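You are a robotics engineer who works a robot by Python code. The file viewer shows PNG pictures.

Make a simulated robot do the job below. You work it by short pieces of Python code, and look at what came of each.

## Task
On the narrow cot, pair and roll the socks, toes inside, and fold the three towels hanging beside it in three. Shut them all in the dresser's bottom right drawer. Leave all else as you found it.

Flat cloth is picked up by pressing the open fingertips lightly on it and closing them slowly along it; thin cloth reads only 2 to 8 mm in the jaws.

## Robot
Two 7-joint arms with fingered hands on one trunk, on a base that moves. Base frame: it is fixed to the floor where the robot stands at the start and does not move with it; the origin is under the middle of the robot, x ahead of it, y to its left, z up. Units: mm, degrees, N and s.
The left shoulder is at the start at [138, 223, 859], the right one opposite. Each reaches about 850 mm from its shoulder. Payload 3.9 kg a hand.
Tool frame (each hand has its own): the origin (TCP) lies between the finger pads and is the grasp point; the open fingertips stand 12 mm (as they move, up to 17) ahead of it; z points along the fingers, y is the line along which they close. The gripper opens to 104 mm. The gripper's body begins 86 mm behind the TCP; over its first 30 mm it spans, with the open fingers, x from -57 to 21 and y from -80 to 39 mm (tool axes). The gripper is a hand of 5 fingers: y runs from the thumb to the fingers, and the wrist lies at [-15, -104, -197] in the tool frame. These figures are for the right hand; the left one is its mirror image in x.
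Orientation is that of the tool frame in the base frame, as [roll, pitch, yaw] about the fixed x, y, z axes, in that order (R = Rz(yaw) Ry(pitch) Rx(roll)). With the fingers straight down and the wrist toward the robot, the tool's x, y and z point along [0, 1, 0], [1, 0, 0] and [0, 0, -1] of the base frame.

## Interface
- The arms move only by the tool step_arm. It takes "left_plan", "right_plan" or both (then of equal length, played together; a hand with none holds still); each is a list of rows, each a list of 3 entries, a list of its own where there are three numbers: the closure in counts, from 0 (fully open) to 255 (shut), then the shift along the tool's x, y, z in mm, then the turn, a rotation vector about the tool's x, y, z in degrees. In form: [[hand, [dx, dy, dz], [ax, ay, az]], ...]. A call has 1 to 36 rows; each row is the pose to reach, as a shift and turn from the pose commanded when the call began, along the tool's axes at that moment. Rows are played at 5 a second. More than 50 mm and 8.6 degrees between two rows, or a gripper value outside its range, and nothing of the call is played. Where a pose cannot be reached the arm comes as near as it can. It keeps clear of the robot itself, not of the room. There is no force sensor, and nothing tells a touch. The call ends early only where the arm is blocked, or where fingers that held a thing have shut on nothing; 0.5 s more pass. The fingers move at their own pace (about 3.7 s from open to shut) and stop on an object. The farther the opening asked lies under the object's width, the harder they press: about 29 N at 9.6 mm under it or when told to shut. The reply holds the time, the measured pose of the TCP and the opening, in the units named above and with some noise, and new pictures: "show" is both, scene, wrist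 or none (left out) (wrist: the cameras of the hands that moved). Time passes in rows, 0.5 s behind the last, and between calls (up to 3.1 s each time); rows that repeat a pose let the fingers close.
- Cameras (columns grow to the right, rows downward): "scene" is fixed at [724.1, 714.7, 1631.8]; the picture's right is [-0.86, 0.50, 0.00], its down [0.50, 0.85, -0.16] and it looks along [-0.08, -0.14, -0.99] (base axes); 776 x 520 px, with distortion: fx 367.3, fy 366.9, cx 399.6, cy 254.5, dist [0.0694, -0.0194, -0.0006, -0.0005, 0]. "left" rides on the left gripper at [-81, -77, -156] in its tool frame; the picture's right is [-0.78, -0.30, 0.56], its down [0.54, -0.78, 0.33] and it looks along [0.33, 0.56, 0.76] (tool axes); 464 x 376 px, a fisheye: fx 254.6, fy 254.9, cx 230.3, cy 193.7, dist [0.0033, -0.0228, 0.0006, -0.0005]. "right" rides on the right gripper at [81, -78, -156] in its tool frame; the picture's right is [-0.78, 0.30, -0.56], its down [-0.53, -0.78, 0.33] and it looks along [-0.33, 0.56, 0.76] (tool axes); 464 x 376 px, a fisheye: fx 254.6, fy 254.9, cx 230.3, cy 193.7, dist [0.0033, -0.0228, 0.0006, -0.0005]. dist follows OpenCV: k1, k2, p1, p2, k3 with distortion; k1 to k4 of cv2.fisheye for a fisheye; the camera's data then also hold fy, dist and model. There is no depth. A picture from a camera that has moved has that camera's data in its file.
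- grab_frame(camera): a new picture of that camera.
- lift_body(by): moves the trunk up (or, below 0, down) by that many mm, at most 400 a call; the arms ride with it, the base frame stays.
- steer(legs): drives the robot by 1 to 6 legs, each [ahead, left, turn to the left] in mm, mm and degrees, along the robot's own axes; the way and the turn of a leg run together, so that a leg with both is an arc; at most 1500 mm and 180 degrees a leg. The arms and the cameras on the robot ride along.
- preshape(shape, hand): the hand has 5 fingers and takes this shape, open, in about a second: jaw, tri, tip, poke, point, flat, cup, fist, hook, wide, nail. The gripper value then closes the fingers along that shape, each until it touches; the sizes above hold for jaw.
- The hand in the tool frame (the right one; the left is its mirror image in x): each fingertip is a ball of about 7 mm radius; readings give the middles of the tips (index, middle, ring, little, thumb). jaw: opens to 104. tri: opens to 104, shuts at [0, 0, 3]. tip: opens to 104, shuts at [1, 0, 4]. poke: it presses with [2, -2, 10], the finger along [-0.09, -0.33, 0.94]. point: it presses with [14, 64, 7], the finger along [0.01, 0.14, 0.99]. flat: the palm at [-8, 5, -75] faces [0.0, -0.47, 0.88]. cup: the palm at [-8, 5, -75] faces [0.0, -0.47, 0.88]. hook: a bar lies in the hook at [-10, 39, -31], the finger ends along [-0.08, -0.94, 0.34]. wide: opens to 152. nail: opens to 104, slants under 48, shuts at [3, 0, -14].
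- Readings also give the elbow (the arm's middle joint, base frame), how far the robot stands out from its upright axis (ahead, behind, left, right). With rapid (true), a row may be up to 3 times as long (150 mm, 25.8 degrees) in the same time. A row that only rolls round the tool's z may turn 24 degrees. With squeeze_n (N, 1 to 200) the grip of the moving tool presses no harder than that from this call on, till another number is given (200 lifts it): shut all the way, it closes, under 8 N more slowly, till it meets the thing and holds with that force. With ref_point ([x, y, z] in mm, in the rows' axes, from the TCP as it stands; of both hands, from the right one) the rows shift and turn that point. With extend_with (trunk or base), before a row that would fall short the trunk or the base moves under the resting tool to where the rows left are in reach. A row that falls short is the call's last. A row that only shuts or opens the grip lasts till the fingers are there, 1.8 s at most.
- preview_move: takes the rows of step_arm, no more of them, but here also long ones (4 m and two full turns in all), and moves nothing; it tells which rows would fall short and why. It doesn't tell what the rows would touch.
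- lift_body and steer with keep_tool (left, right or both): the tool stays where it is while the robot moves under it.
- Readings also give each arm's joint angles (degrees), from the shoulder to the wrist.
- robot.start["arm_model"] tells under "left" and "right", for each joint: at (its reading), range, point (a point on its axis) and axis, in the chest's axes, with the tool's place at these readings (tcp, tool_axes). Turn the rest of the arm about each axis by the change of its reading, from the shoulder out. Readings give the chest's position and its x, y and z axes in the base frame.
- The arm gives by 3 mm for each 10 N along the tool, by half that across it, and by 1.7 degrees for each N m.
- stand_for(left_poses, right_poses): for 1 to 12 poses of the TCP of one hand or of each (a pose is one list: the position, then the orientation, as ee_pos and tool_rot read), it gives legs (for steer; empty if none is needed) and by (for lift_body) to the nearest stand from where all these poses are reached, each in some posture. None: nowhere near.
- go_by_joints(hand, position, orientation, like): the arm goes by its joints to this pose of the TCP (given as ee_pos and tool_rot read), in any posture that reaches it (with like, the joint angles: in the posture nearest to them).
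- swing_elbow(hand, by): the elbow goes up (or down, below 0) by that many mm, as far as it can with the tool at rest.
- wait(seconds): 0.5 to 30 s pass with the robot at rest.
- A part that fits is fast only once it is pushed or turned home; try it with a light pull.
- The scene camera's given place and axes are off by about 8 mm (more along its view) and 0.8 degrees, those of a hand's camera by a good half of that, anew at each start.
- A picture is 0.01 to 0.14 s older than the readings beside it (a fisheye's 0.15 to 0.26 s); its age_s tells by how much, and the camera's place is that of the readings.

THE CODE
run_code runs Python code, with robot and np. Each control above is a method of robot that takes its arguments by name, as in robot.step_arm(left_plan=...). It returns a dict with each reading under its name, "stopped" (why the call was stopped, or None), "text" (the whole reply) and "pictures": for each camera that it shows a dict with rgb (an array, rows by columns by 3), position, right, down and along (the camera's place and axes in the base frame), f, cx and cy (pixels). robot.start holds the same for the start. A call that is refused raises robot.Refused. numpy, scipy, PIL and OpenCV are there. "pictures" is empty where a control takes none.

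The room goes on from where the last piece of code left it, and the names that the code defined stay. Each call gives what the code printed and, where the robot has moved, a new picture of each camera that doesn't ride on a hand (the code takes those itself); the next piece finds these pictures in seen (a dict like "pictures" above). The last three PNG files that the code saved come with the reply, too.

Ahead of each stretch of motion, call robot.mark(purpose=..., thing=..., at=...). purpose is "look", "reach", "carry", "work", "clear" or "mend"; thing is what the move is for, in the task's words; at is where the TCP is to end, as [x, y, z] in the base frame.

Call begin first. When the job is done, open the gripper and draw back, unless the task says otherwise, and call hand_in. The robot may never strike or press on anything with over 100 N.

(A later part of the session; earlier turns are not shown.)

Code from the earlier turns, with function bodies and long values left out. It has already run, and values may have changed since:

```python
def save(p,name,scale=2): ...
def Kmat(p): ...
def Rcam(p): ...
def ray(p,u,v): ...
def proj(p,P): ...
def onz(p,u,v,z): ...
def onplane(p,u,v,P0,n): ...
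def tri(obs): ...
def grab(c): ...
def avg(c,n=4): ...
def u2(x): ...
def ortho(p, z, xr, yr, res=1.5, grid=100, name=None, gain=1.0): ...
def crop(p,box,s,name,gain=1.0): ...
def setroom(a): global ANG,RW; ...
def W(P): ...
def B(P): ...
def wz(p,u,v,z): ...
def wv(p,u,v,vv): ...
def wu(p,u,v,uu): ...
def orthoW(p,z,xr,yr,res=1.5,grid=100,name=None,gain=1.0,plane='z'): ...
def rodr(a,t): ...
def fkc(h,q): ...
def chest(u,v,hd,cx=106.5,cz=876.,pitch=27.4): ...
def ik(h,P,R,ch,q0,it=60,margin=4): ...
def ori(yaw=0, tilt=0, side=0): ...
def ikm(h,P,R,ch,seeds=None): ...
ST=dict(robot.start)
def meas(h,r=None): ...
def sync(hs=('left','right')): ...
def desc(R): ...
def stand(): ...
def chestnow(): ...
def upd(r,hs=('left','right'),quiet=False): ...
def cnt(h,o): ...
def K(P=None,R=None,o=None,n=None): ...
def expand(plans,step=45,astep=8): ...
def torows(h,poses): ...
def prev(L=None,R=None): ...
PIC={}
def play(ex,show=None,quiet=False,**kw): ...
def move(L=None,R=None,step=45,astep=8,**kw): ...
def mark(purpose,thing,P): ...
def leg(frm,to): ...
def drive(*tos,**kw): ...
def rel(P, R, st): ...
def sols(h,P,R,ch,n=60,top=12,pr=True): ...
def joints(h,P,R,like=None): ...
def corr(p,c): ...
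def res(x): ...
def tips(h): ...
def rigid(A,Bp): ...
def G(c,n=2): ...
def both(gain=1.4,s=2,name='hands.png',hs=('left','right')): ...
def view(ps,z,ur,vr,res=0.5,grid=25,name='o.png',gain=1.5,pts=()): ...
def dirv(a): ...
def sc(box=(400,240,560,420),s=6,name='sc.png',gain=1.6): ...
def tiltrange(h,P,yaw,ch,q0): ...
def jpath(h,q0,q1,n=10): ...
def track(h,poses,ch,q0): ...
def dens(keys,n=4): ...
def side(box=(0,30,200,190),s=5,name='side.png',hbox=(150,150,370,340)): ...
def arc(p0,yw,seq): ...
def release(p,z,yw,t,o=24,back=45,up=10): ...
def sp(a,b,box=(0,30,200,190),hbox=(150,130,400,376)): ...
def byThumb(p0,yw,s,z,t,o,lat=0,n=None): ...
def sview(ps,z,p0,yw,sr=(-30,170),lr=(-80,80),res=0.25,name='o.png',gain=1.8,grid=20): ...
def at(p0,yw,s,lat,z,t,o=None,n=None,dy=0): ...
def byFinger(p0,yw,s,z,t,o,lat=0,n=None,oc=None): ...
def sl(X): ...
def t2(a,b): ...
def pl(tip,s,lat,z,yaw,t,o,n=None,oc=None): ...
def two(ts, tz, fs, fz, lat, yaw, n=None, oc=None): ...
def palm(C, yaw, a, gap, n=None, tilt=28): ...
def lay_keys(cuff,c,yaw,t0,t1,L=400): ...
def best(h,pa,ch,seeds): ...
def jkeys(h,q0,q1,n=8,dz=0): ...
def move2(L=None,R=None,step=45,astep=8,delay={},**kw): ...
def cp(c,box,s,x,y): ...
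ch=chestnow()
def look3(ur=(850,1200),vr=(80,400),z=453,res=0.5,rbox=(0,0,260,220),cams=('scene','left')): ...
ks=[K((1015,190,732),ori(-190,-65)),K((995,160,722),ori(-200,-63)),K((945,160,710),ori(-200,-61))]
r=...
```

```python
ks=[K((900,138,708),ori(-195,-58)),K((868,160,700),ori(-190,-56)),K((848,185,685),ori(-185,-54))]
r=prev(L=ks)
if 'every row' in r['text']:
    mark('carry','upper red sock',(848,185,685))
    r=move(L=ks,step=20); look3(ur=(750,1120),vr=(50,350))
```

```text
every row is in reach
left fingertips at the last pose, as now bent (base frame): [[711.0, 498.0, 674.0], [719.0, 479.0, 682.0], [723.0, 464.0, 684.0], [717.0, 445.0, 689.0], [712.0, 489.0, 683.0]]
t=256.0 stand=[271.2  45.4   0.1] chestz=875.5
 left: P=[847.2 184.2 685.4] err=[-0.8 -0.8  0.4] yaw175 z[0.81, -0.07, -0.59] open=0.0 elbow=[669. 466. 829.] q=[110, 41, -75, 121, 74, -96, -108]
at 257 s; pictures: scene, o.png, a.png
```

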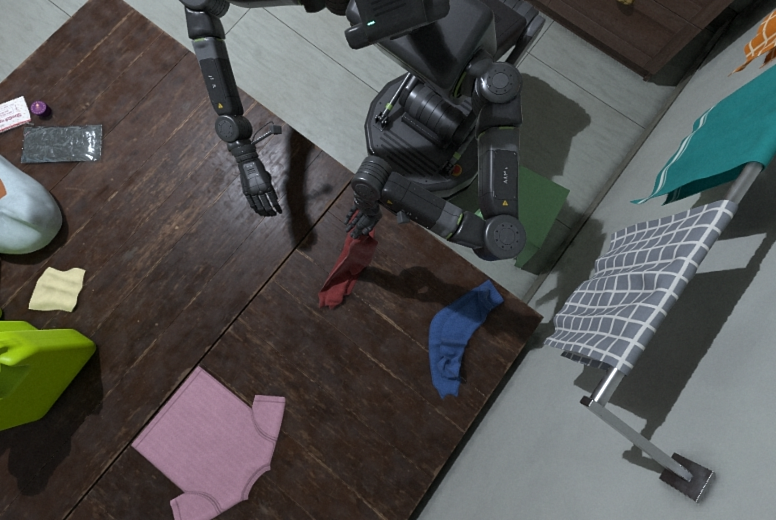

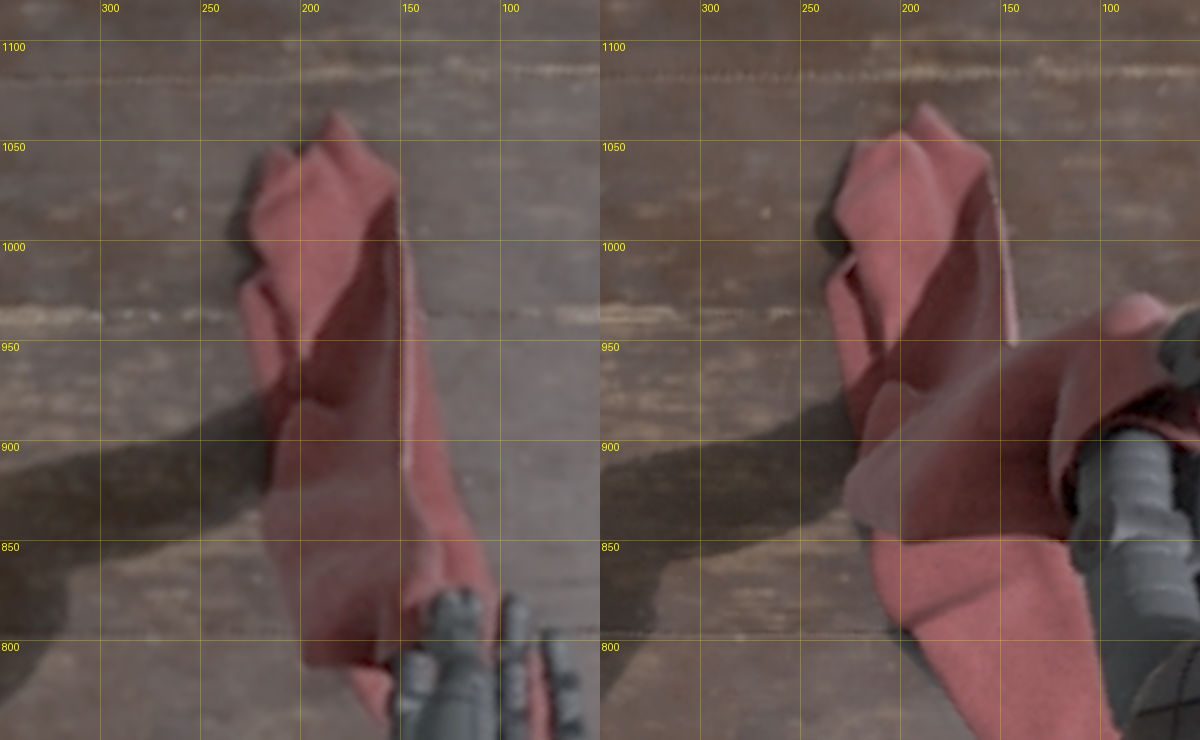

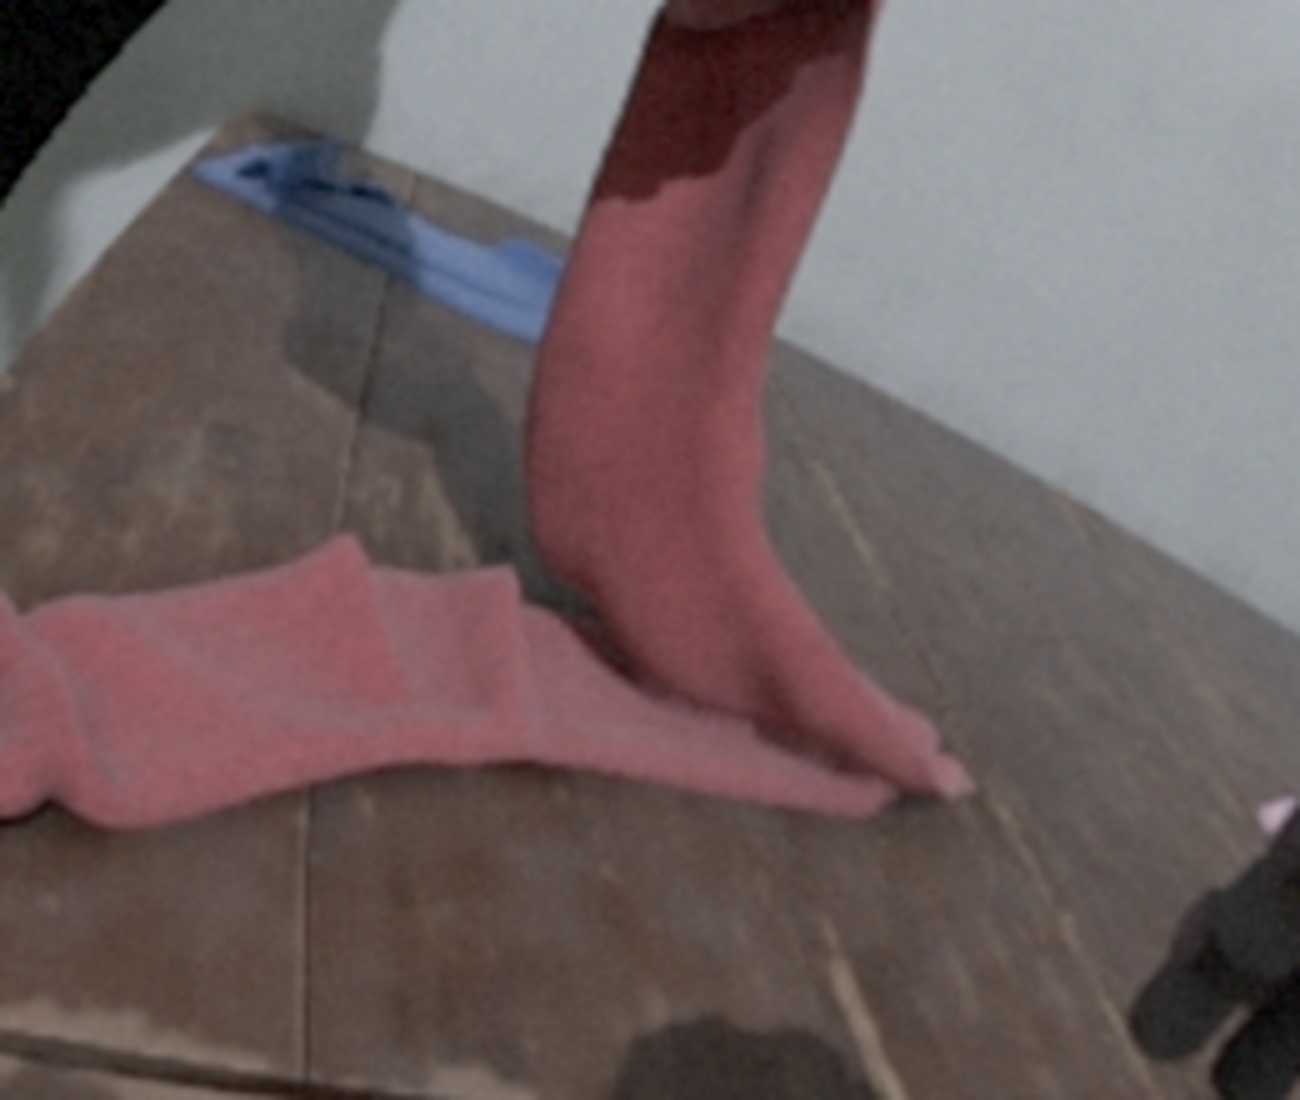

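```python
mark('carry','upper red sock',(852,186,738))
r=move(L=[K((852,186,738),ori(-185,-56))],step=12); look3(ur=(750,1120),vr=(50,350))
```

```text
t=258.5 stand=[271.2  45.4   0.1] chestz=875.5
 left: P=[851.7 185.7 738.4] err=[-0.3 -0.3  0.4] yaw175 z[0.82, -0.07, -0.56] open=0.0 elbow=[672. 463. 854.] q=[115, 40, -71, 120, 78, -100, -109]
at 259 s; pictures: scene, o.png, a.png
```

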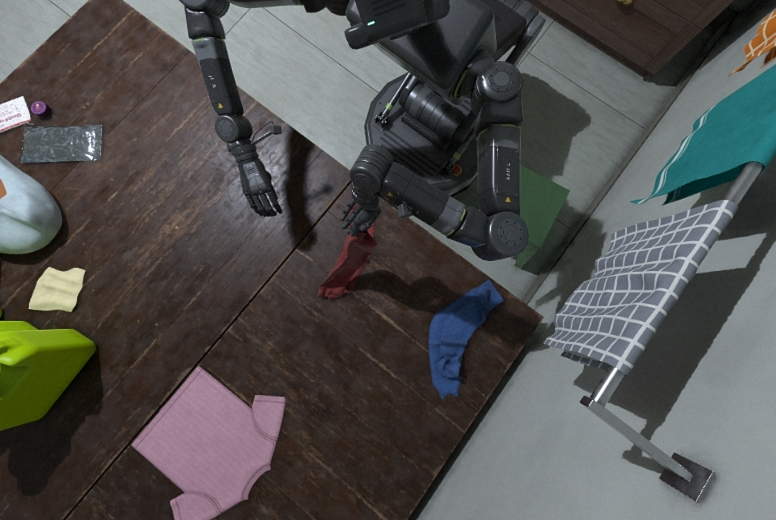

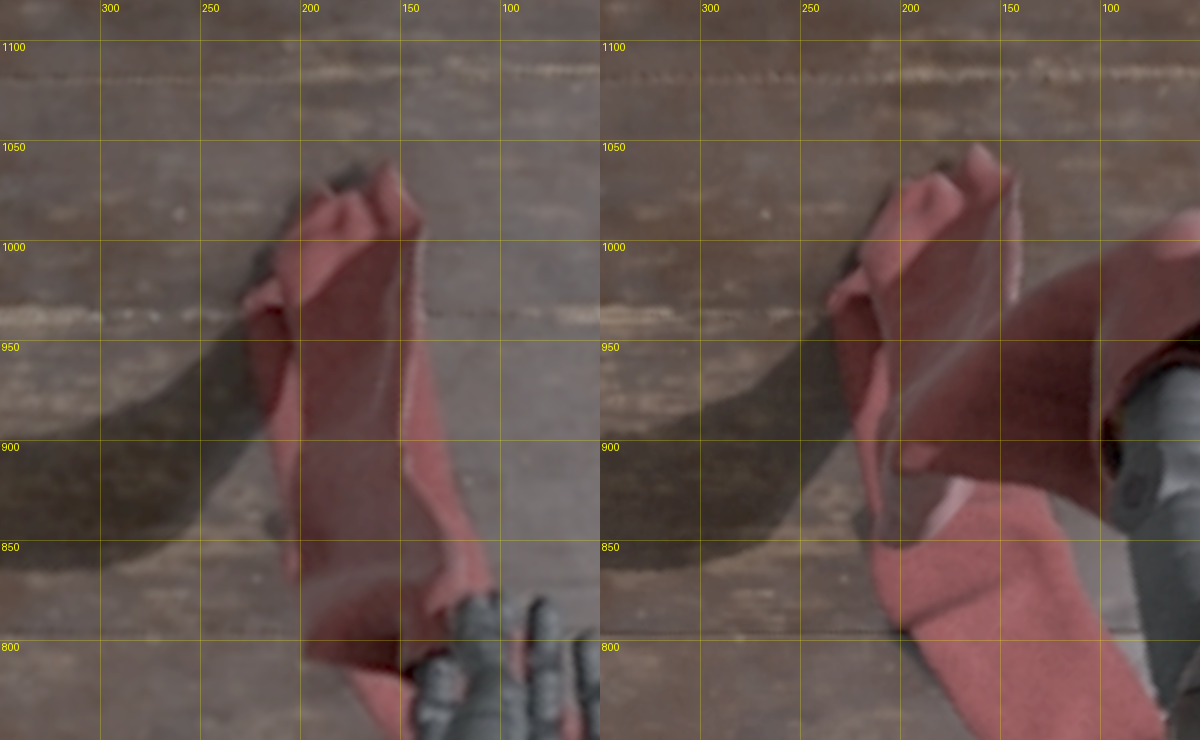

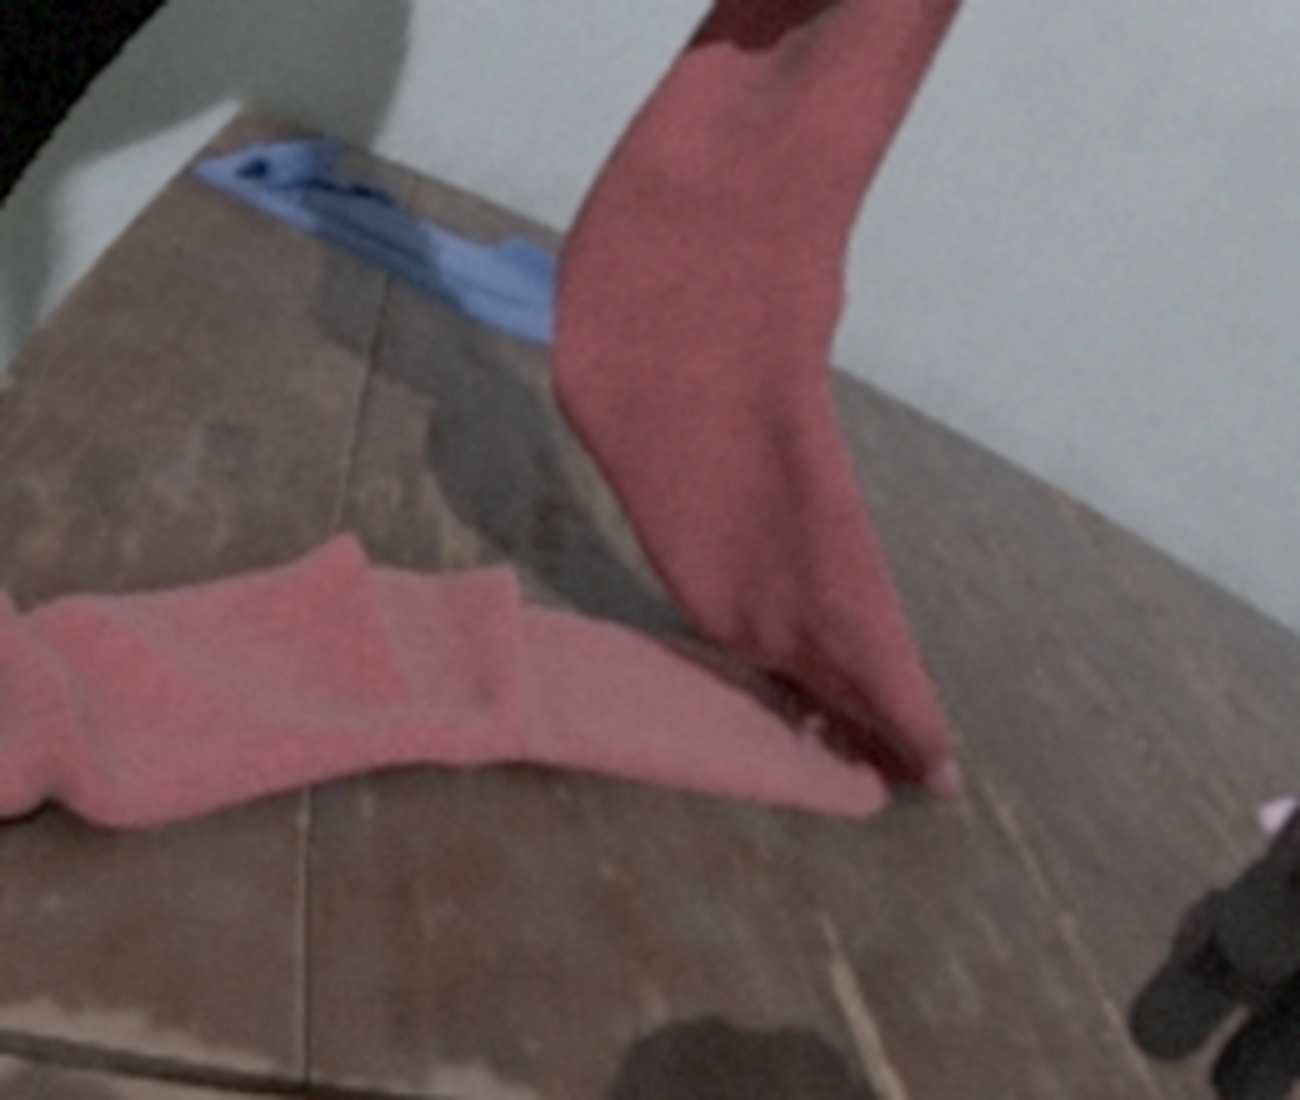

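```python
ks=[K((930,195,765),ori(-195,-62)),K((1000,222,795),ori(-205,-66)),K((1008,228,825),ori(-207,-67))]
r=prev(L=ks)
if 'every row' in r['text']:
    mark('mend','upper red sock',(1008,228,825))
    r=move(L=ks,step=25); look3(ur=(750,1120),vr=(50,350))
```

```text
every row is in reach
left fingertips at the last pose, as now bent (base frame): [[849.0, 598.0, 814.0], [848.0, 578.0, 822.0], [845.0, 563.0, 824.0], [832.0, 548.0, 826.0], [844.0, 590.0, 822.0]]
t=261.3 stand=[271.2  45.4   0.1] chestz=874.9
 left: P=[1007.4  228.1  825.4] err=[-0.6  0.1  0.4] yaw153 z[0.82, -0.41, -0.4] open=0.0 elbow=[669. 467. 877.] q=[120, 41, -67, 88, 81, -86, -162]
at 266 s; pictures: scene, o.png, a.png
```

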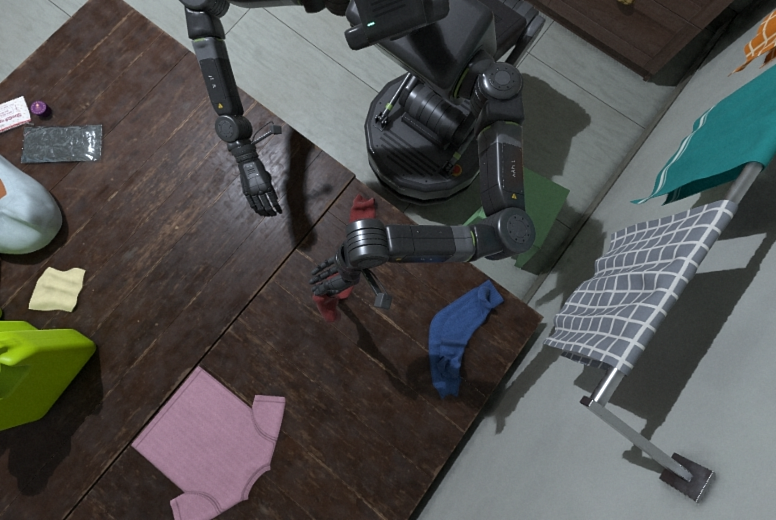

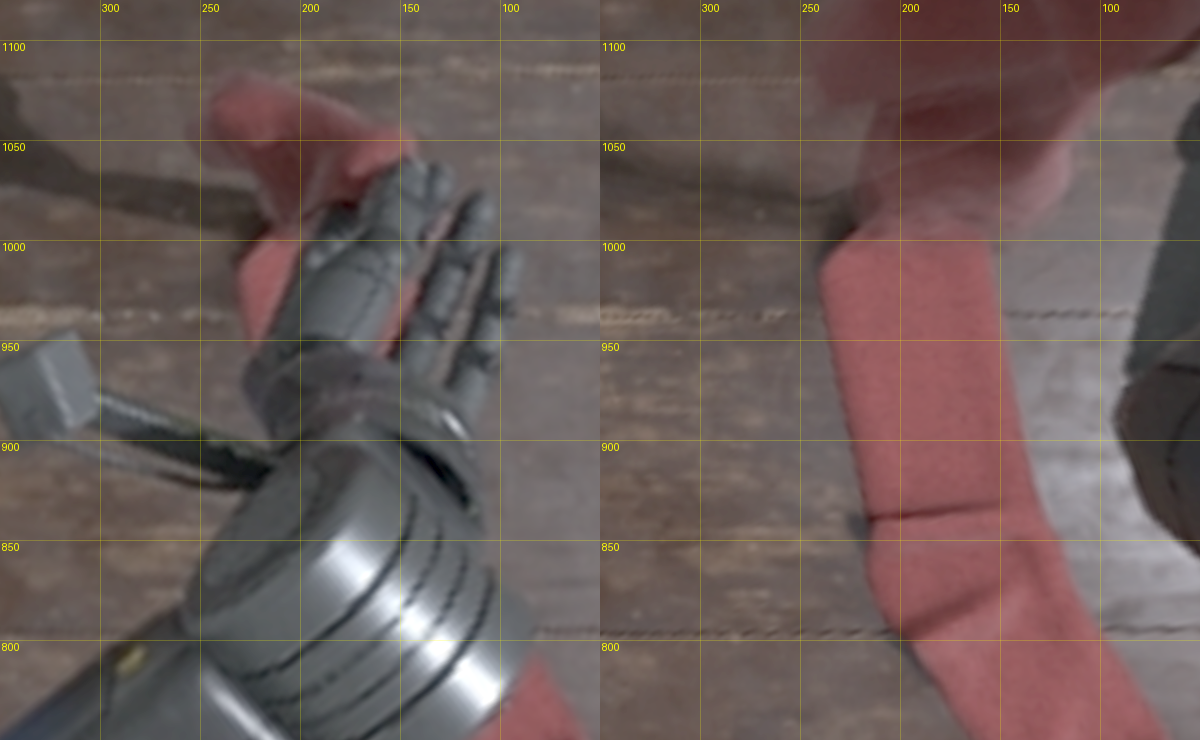

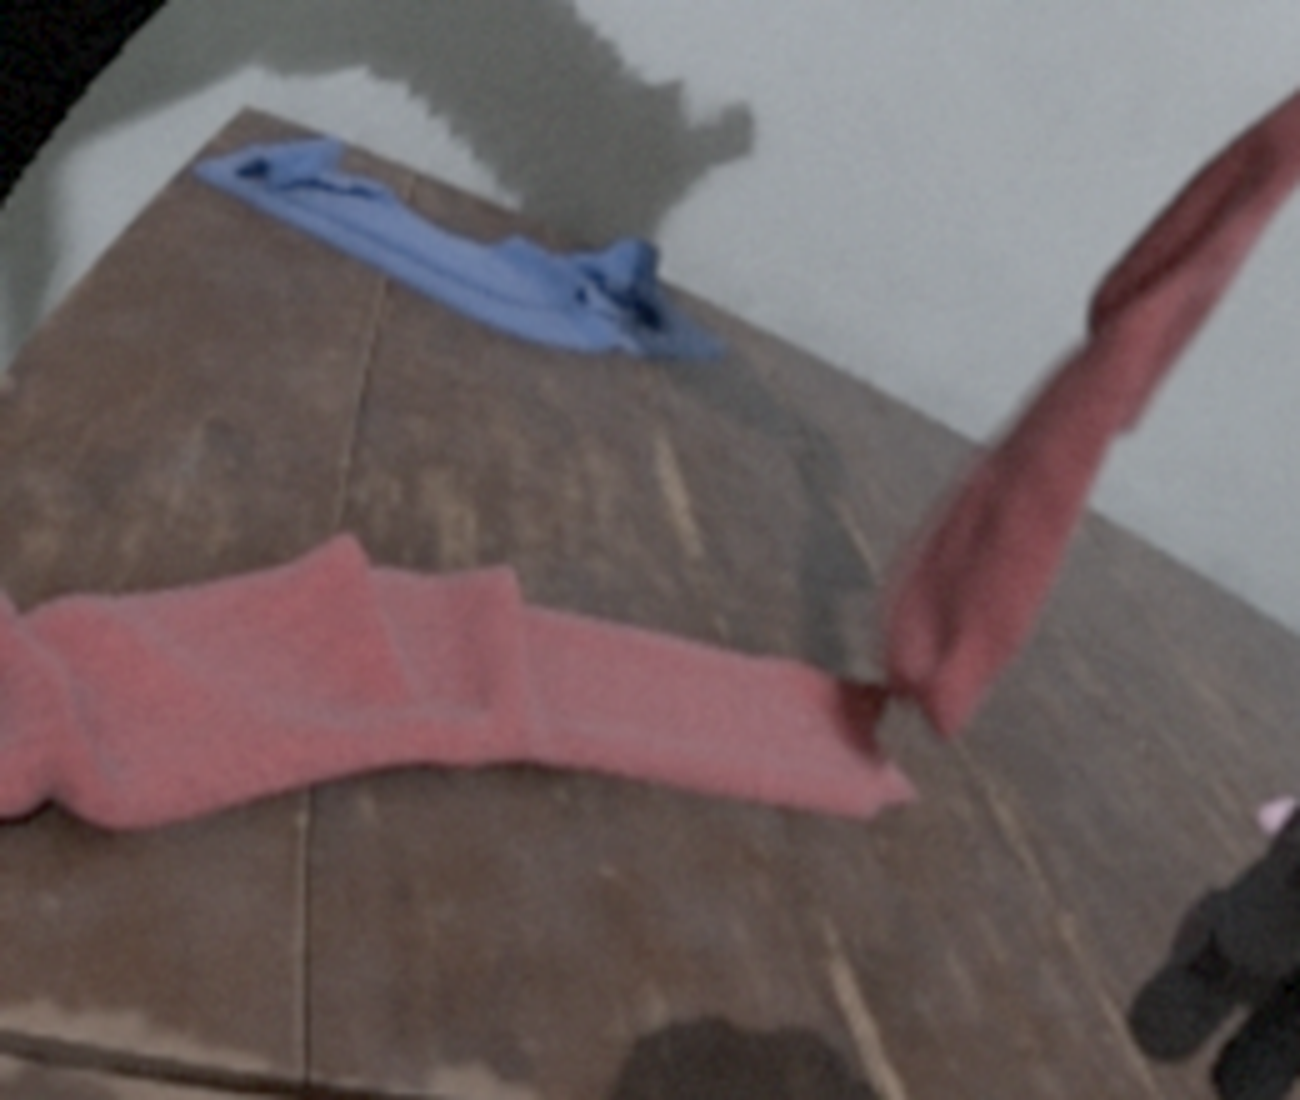

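```python
PIC['right']=G('right',6)
for rp in [(188.6,146.8),(179,139.5),(177.5,125),(200,132)]:
    print(rp,[wv(PIC['right'],*rp,v).round().tolist() for v in (160,180,200,220,240)])
crop(PIC['right'],(150,90,240,170),12,'a.png',1.5)
PIC['left']=G('left',1); crop(PIC['left'],(150,50,320,250),5,'b.png',1.5)
```

```text
(188.6, 146.8) [[1015.0, 160.0, 489.0], [1031.0, 180.0, 479.0], [1046.0, 200.0, 468.0], [1062.0, 220.0, 458.0], [1078.0, 240.0, 447.0]]
(179, 139.5) [[988.0, 160.0, 496.0], [1003.0, 180.0, 486.0], [1017.0, 200.0, 476.0], [1031.0, 220.0, 466.0], [1046.0, 240.0, 456.0]]
(177.5, 125) [[969.0, 160.0, 519.0], [982.0, 180.0, 511.0], [995.0, 200.0, 502.0], [1008.0, 220.0, 493.0], [1021.0, 240.0, 485.0]]
(200, 132) [[1014.0, 160.0, 524.0], [1030.0, 180.0, 515.0], [1046.0, 200.0, 507.0], [1062.0, 220.0, 499.0], [1078.0, 240.0, 490.0]]
at 266 s; pictures: a.png, b.png
```

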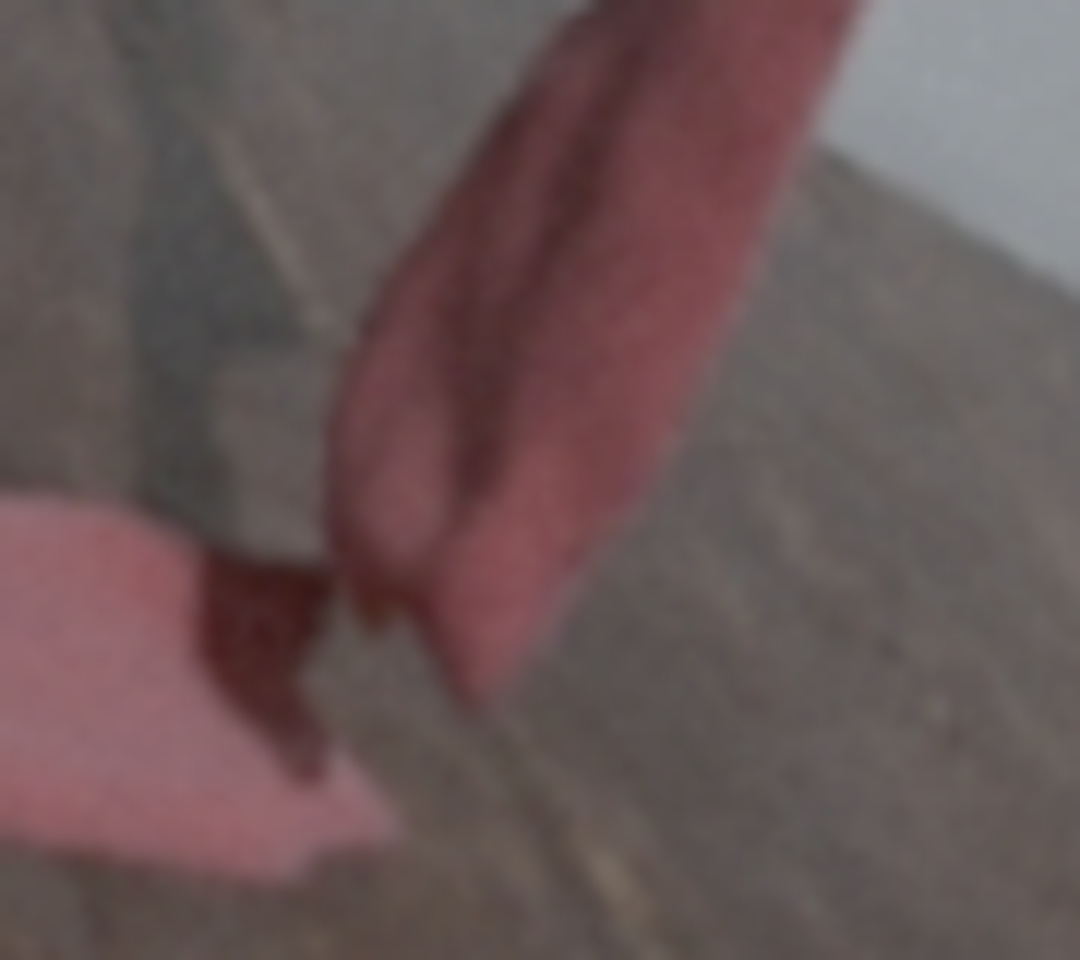

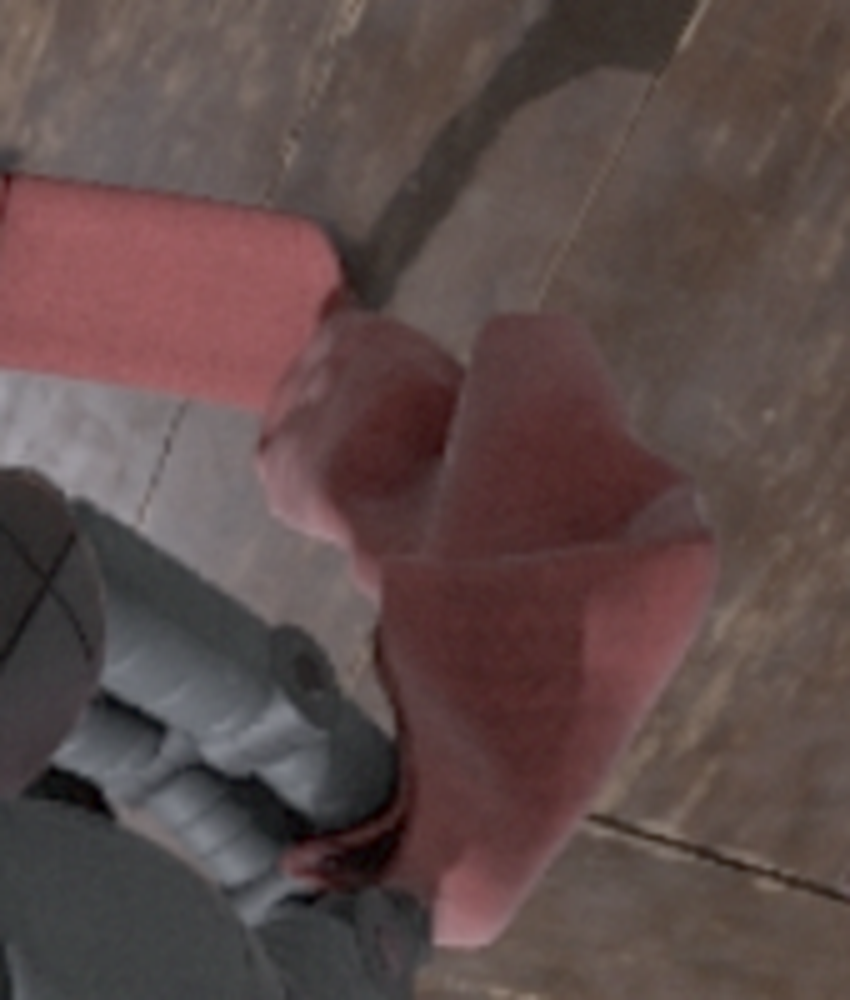

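```python
ks=[K((1006,248,812),ori(-207,-67),n=2),K((1000,247,789),ori(-207,-67),n=2),K((952,230,762),ori(-200,-64)),K((892,208,718),ori(-190,-59)),K((860,193,685),ori(-185,-56))]
mark('carry','upper red sock',(860,193,685))
r=move(L=ks,step=22); look3(ur=(750,1120),vr=(50,350))
```

```text
t=269.1 stand=[271.2  45.4   0.1] chestz=875.3
 left: P=[859.4 192.2 685.3] err=[-0.6 -0.8  0.3] yaw175 z[0.83, -0.08, -0.56] open=0.0 elbow=[663. 472. 826.] q=[109, 42, -75, 120, 71, -95, -111]
at 270 s; pictures: scene, o.png, a.png
```

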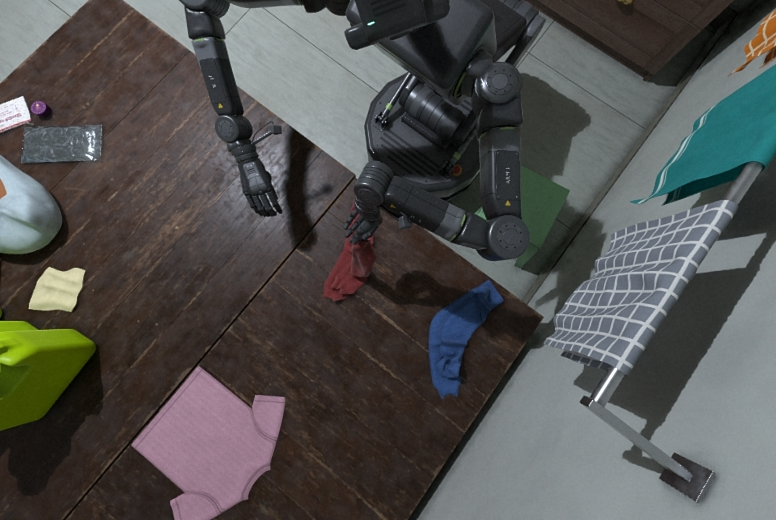

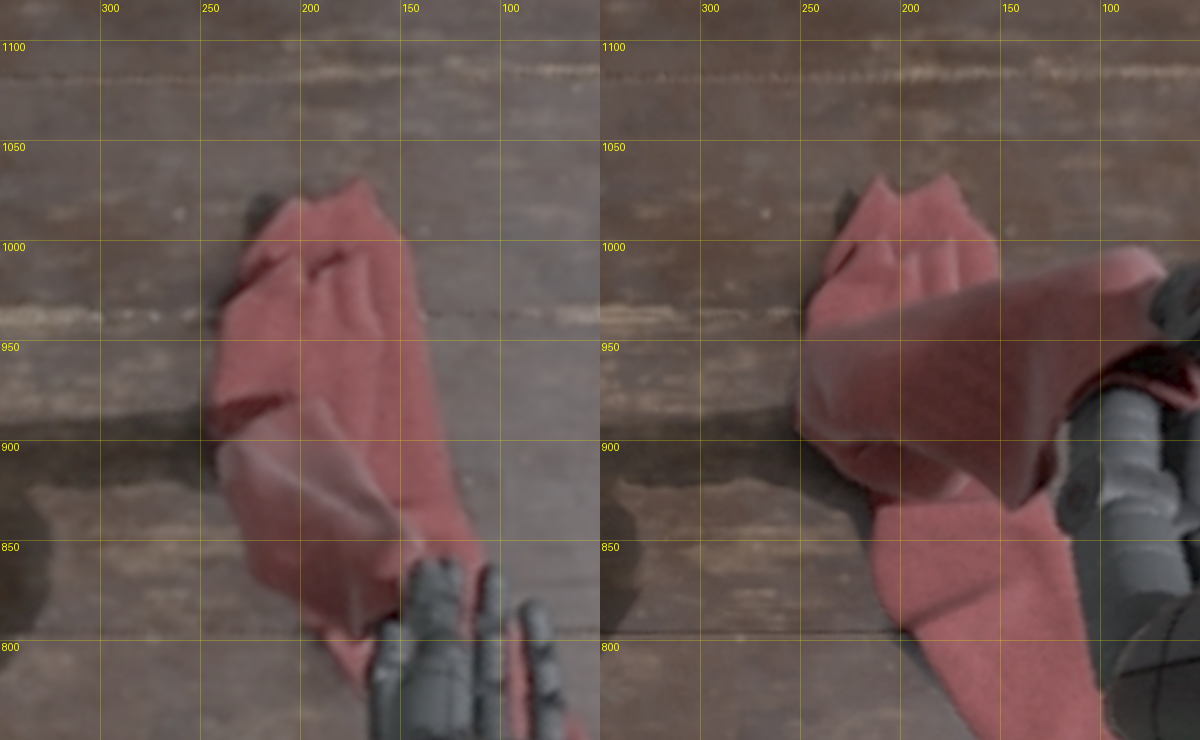

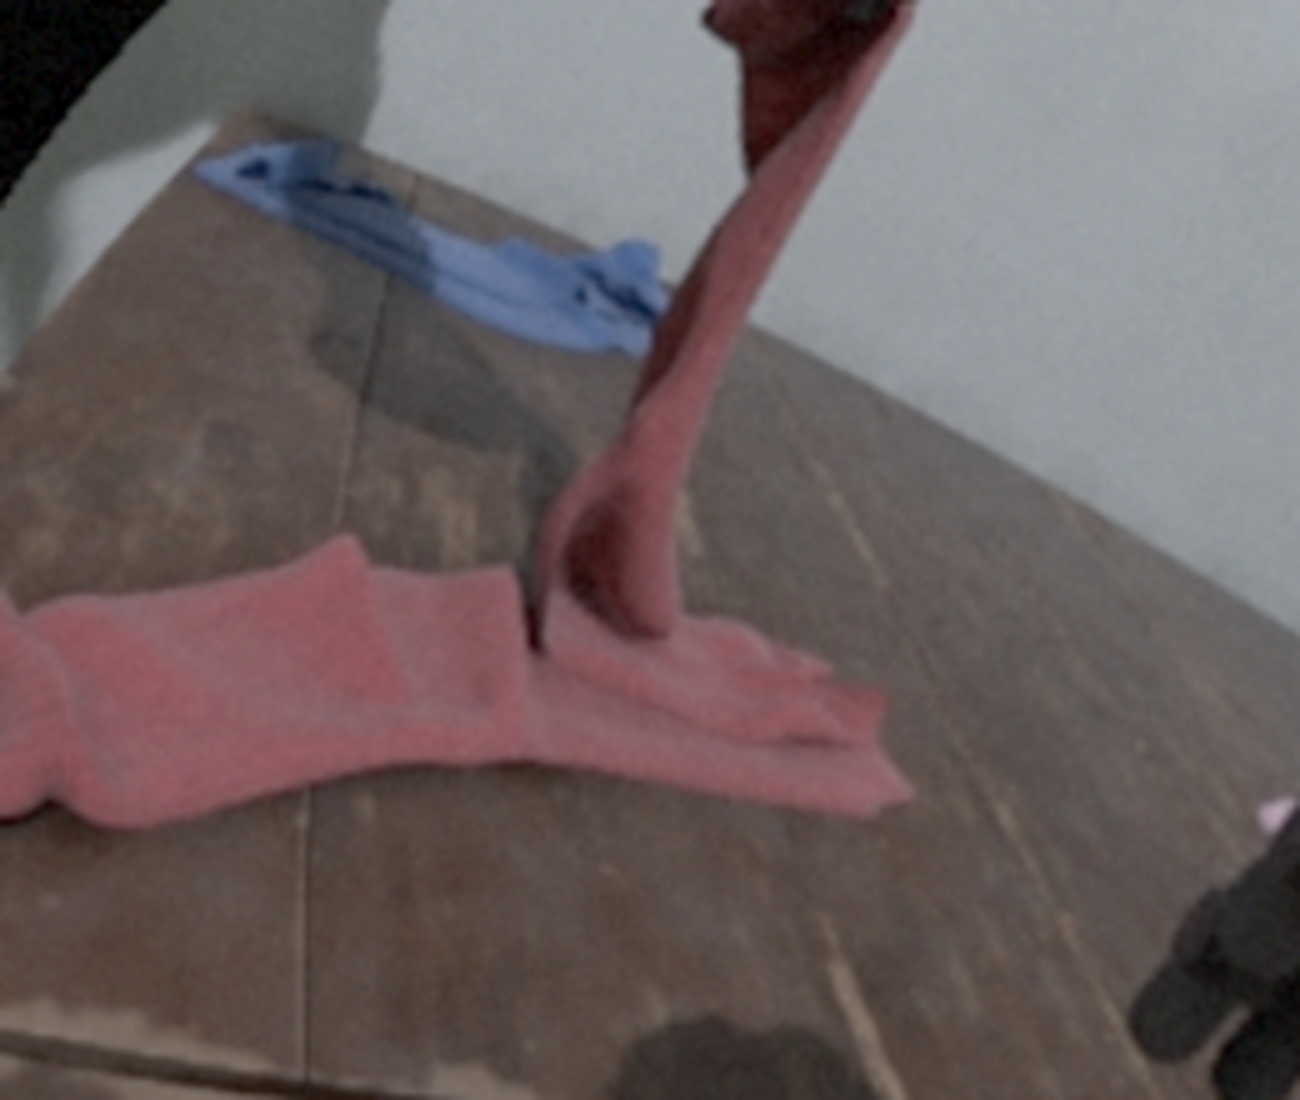

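```python
ks=[K((868,150,700),ori(-180,-56)),K((858,112,690),ori(-172,-55)),K((830,108,655),ori(-168,-52))]
mark('carry','upper red sock',(830,108,655))
r=move(L=ks,step=20); look3(ur=(700,1070),vr=(0,300))
```

```text
t=272.4 stand=[271.2  45.4   0.1] chestz=875.4
 left: P=[828.9 107.4 655.7] err=[-1.1 -0.6  0.7] yaw-168 z[0.77, 0.16, -0.62] open=0.0 elbow=[719. 375. 827.] q=[111, 23, -82, 113, 72, -100, -80]
at 273 s; pictures: scene, o.png, a.png
```

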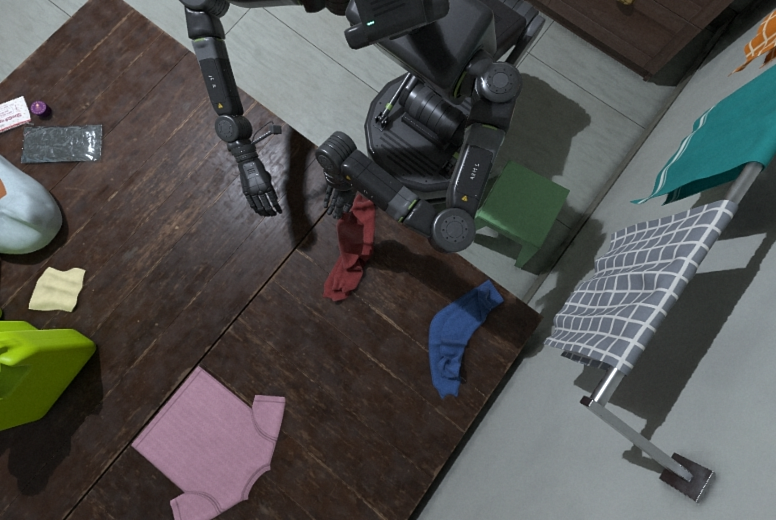

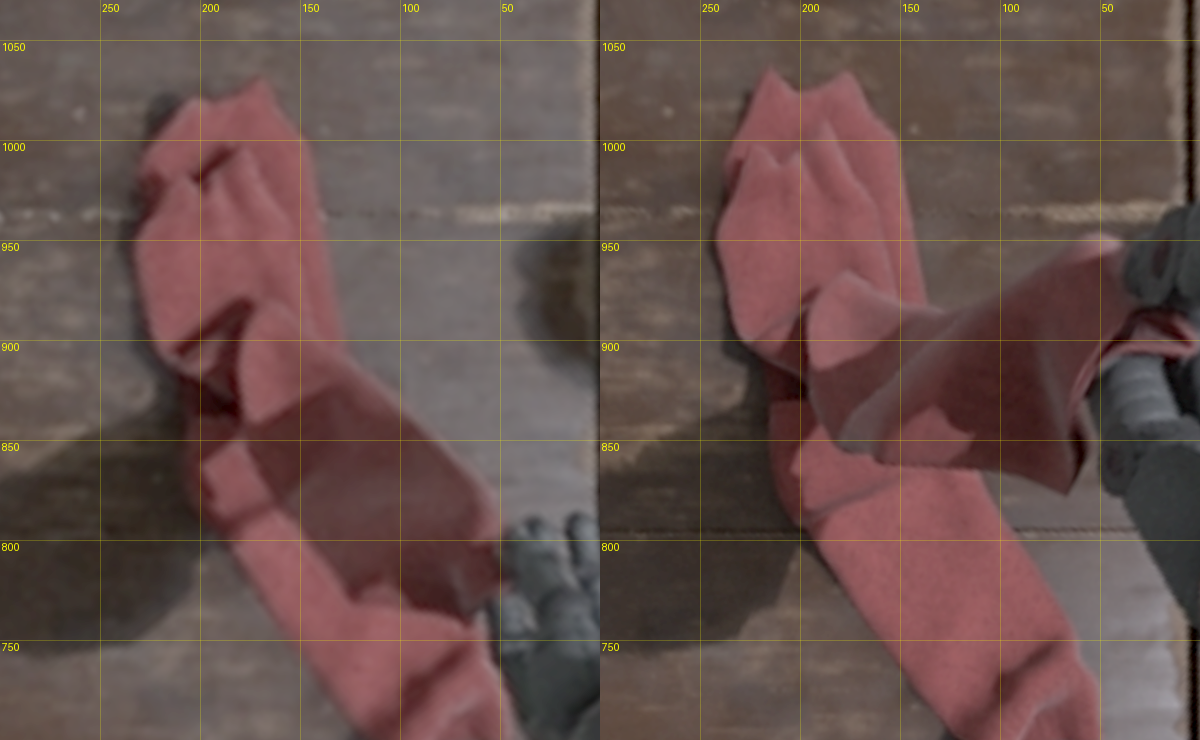

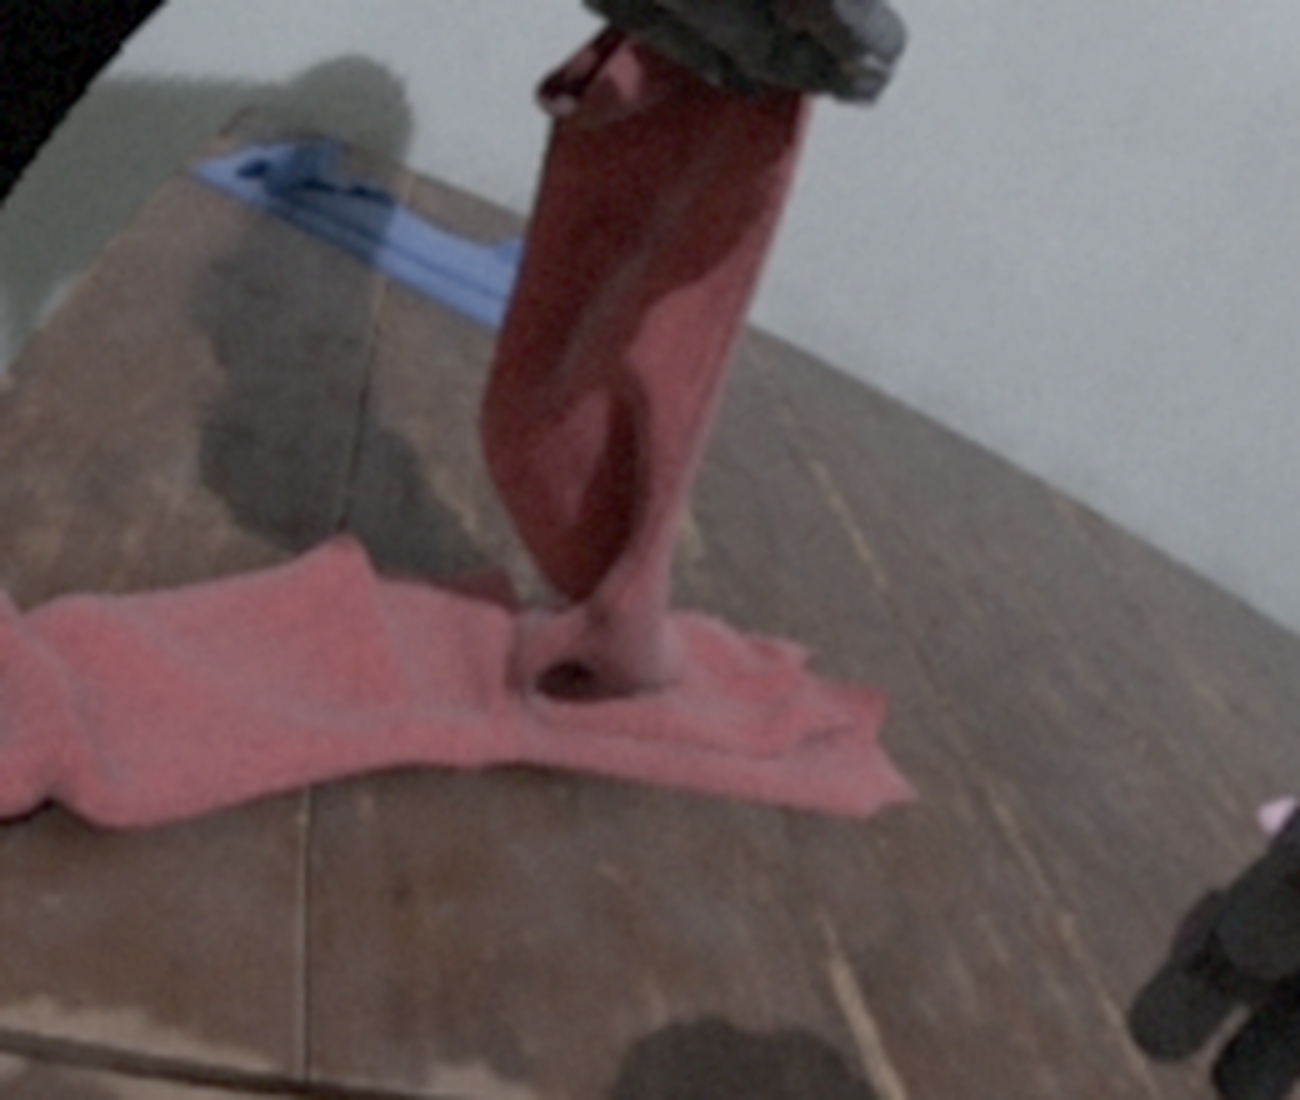

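```python
ks=[K((790,115,655),ori(-168,-50)),K((750,100,615),ori(-164,-45))]
r=prev(L=ks+[K((715,78,545),ori(-158,-38)),K((695,58,478),ori(-152,-30))])
mark('carry','upper red sock',(750,100,615))
r=move(L=ks,step=18); look3(ur=(680,1070),vr=(0,300))
```

```text
every row is in reach
left fingertips at the last pose, as now bent (base frame): [[611.0, 316.0, 469.0], [629.0, 306.0, 475.0], [641.0, 296.0, 477.0], [649.0, 280.0, 487.0], [619.0, 311.0, 478.0]]
t=275.1 stand=[271.2  45.4   0.1] chestz=876.8
 left: P=[749.4  99.4 615.7] err=[-0.6 -0.6  0.7] yaw-164 z[0.68, 0.19, -0.71] open=0.0 elbow=[718. 368. 811.] q=[108, 22, -87, 122, 75, -98, -66]
at 276 s; pictures: scene, o.png, a.png
```

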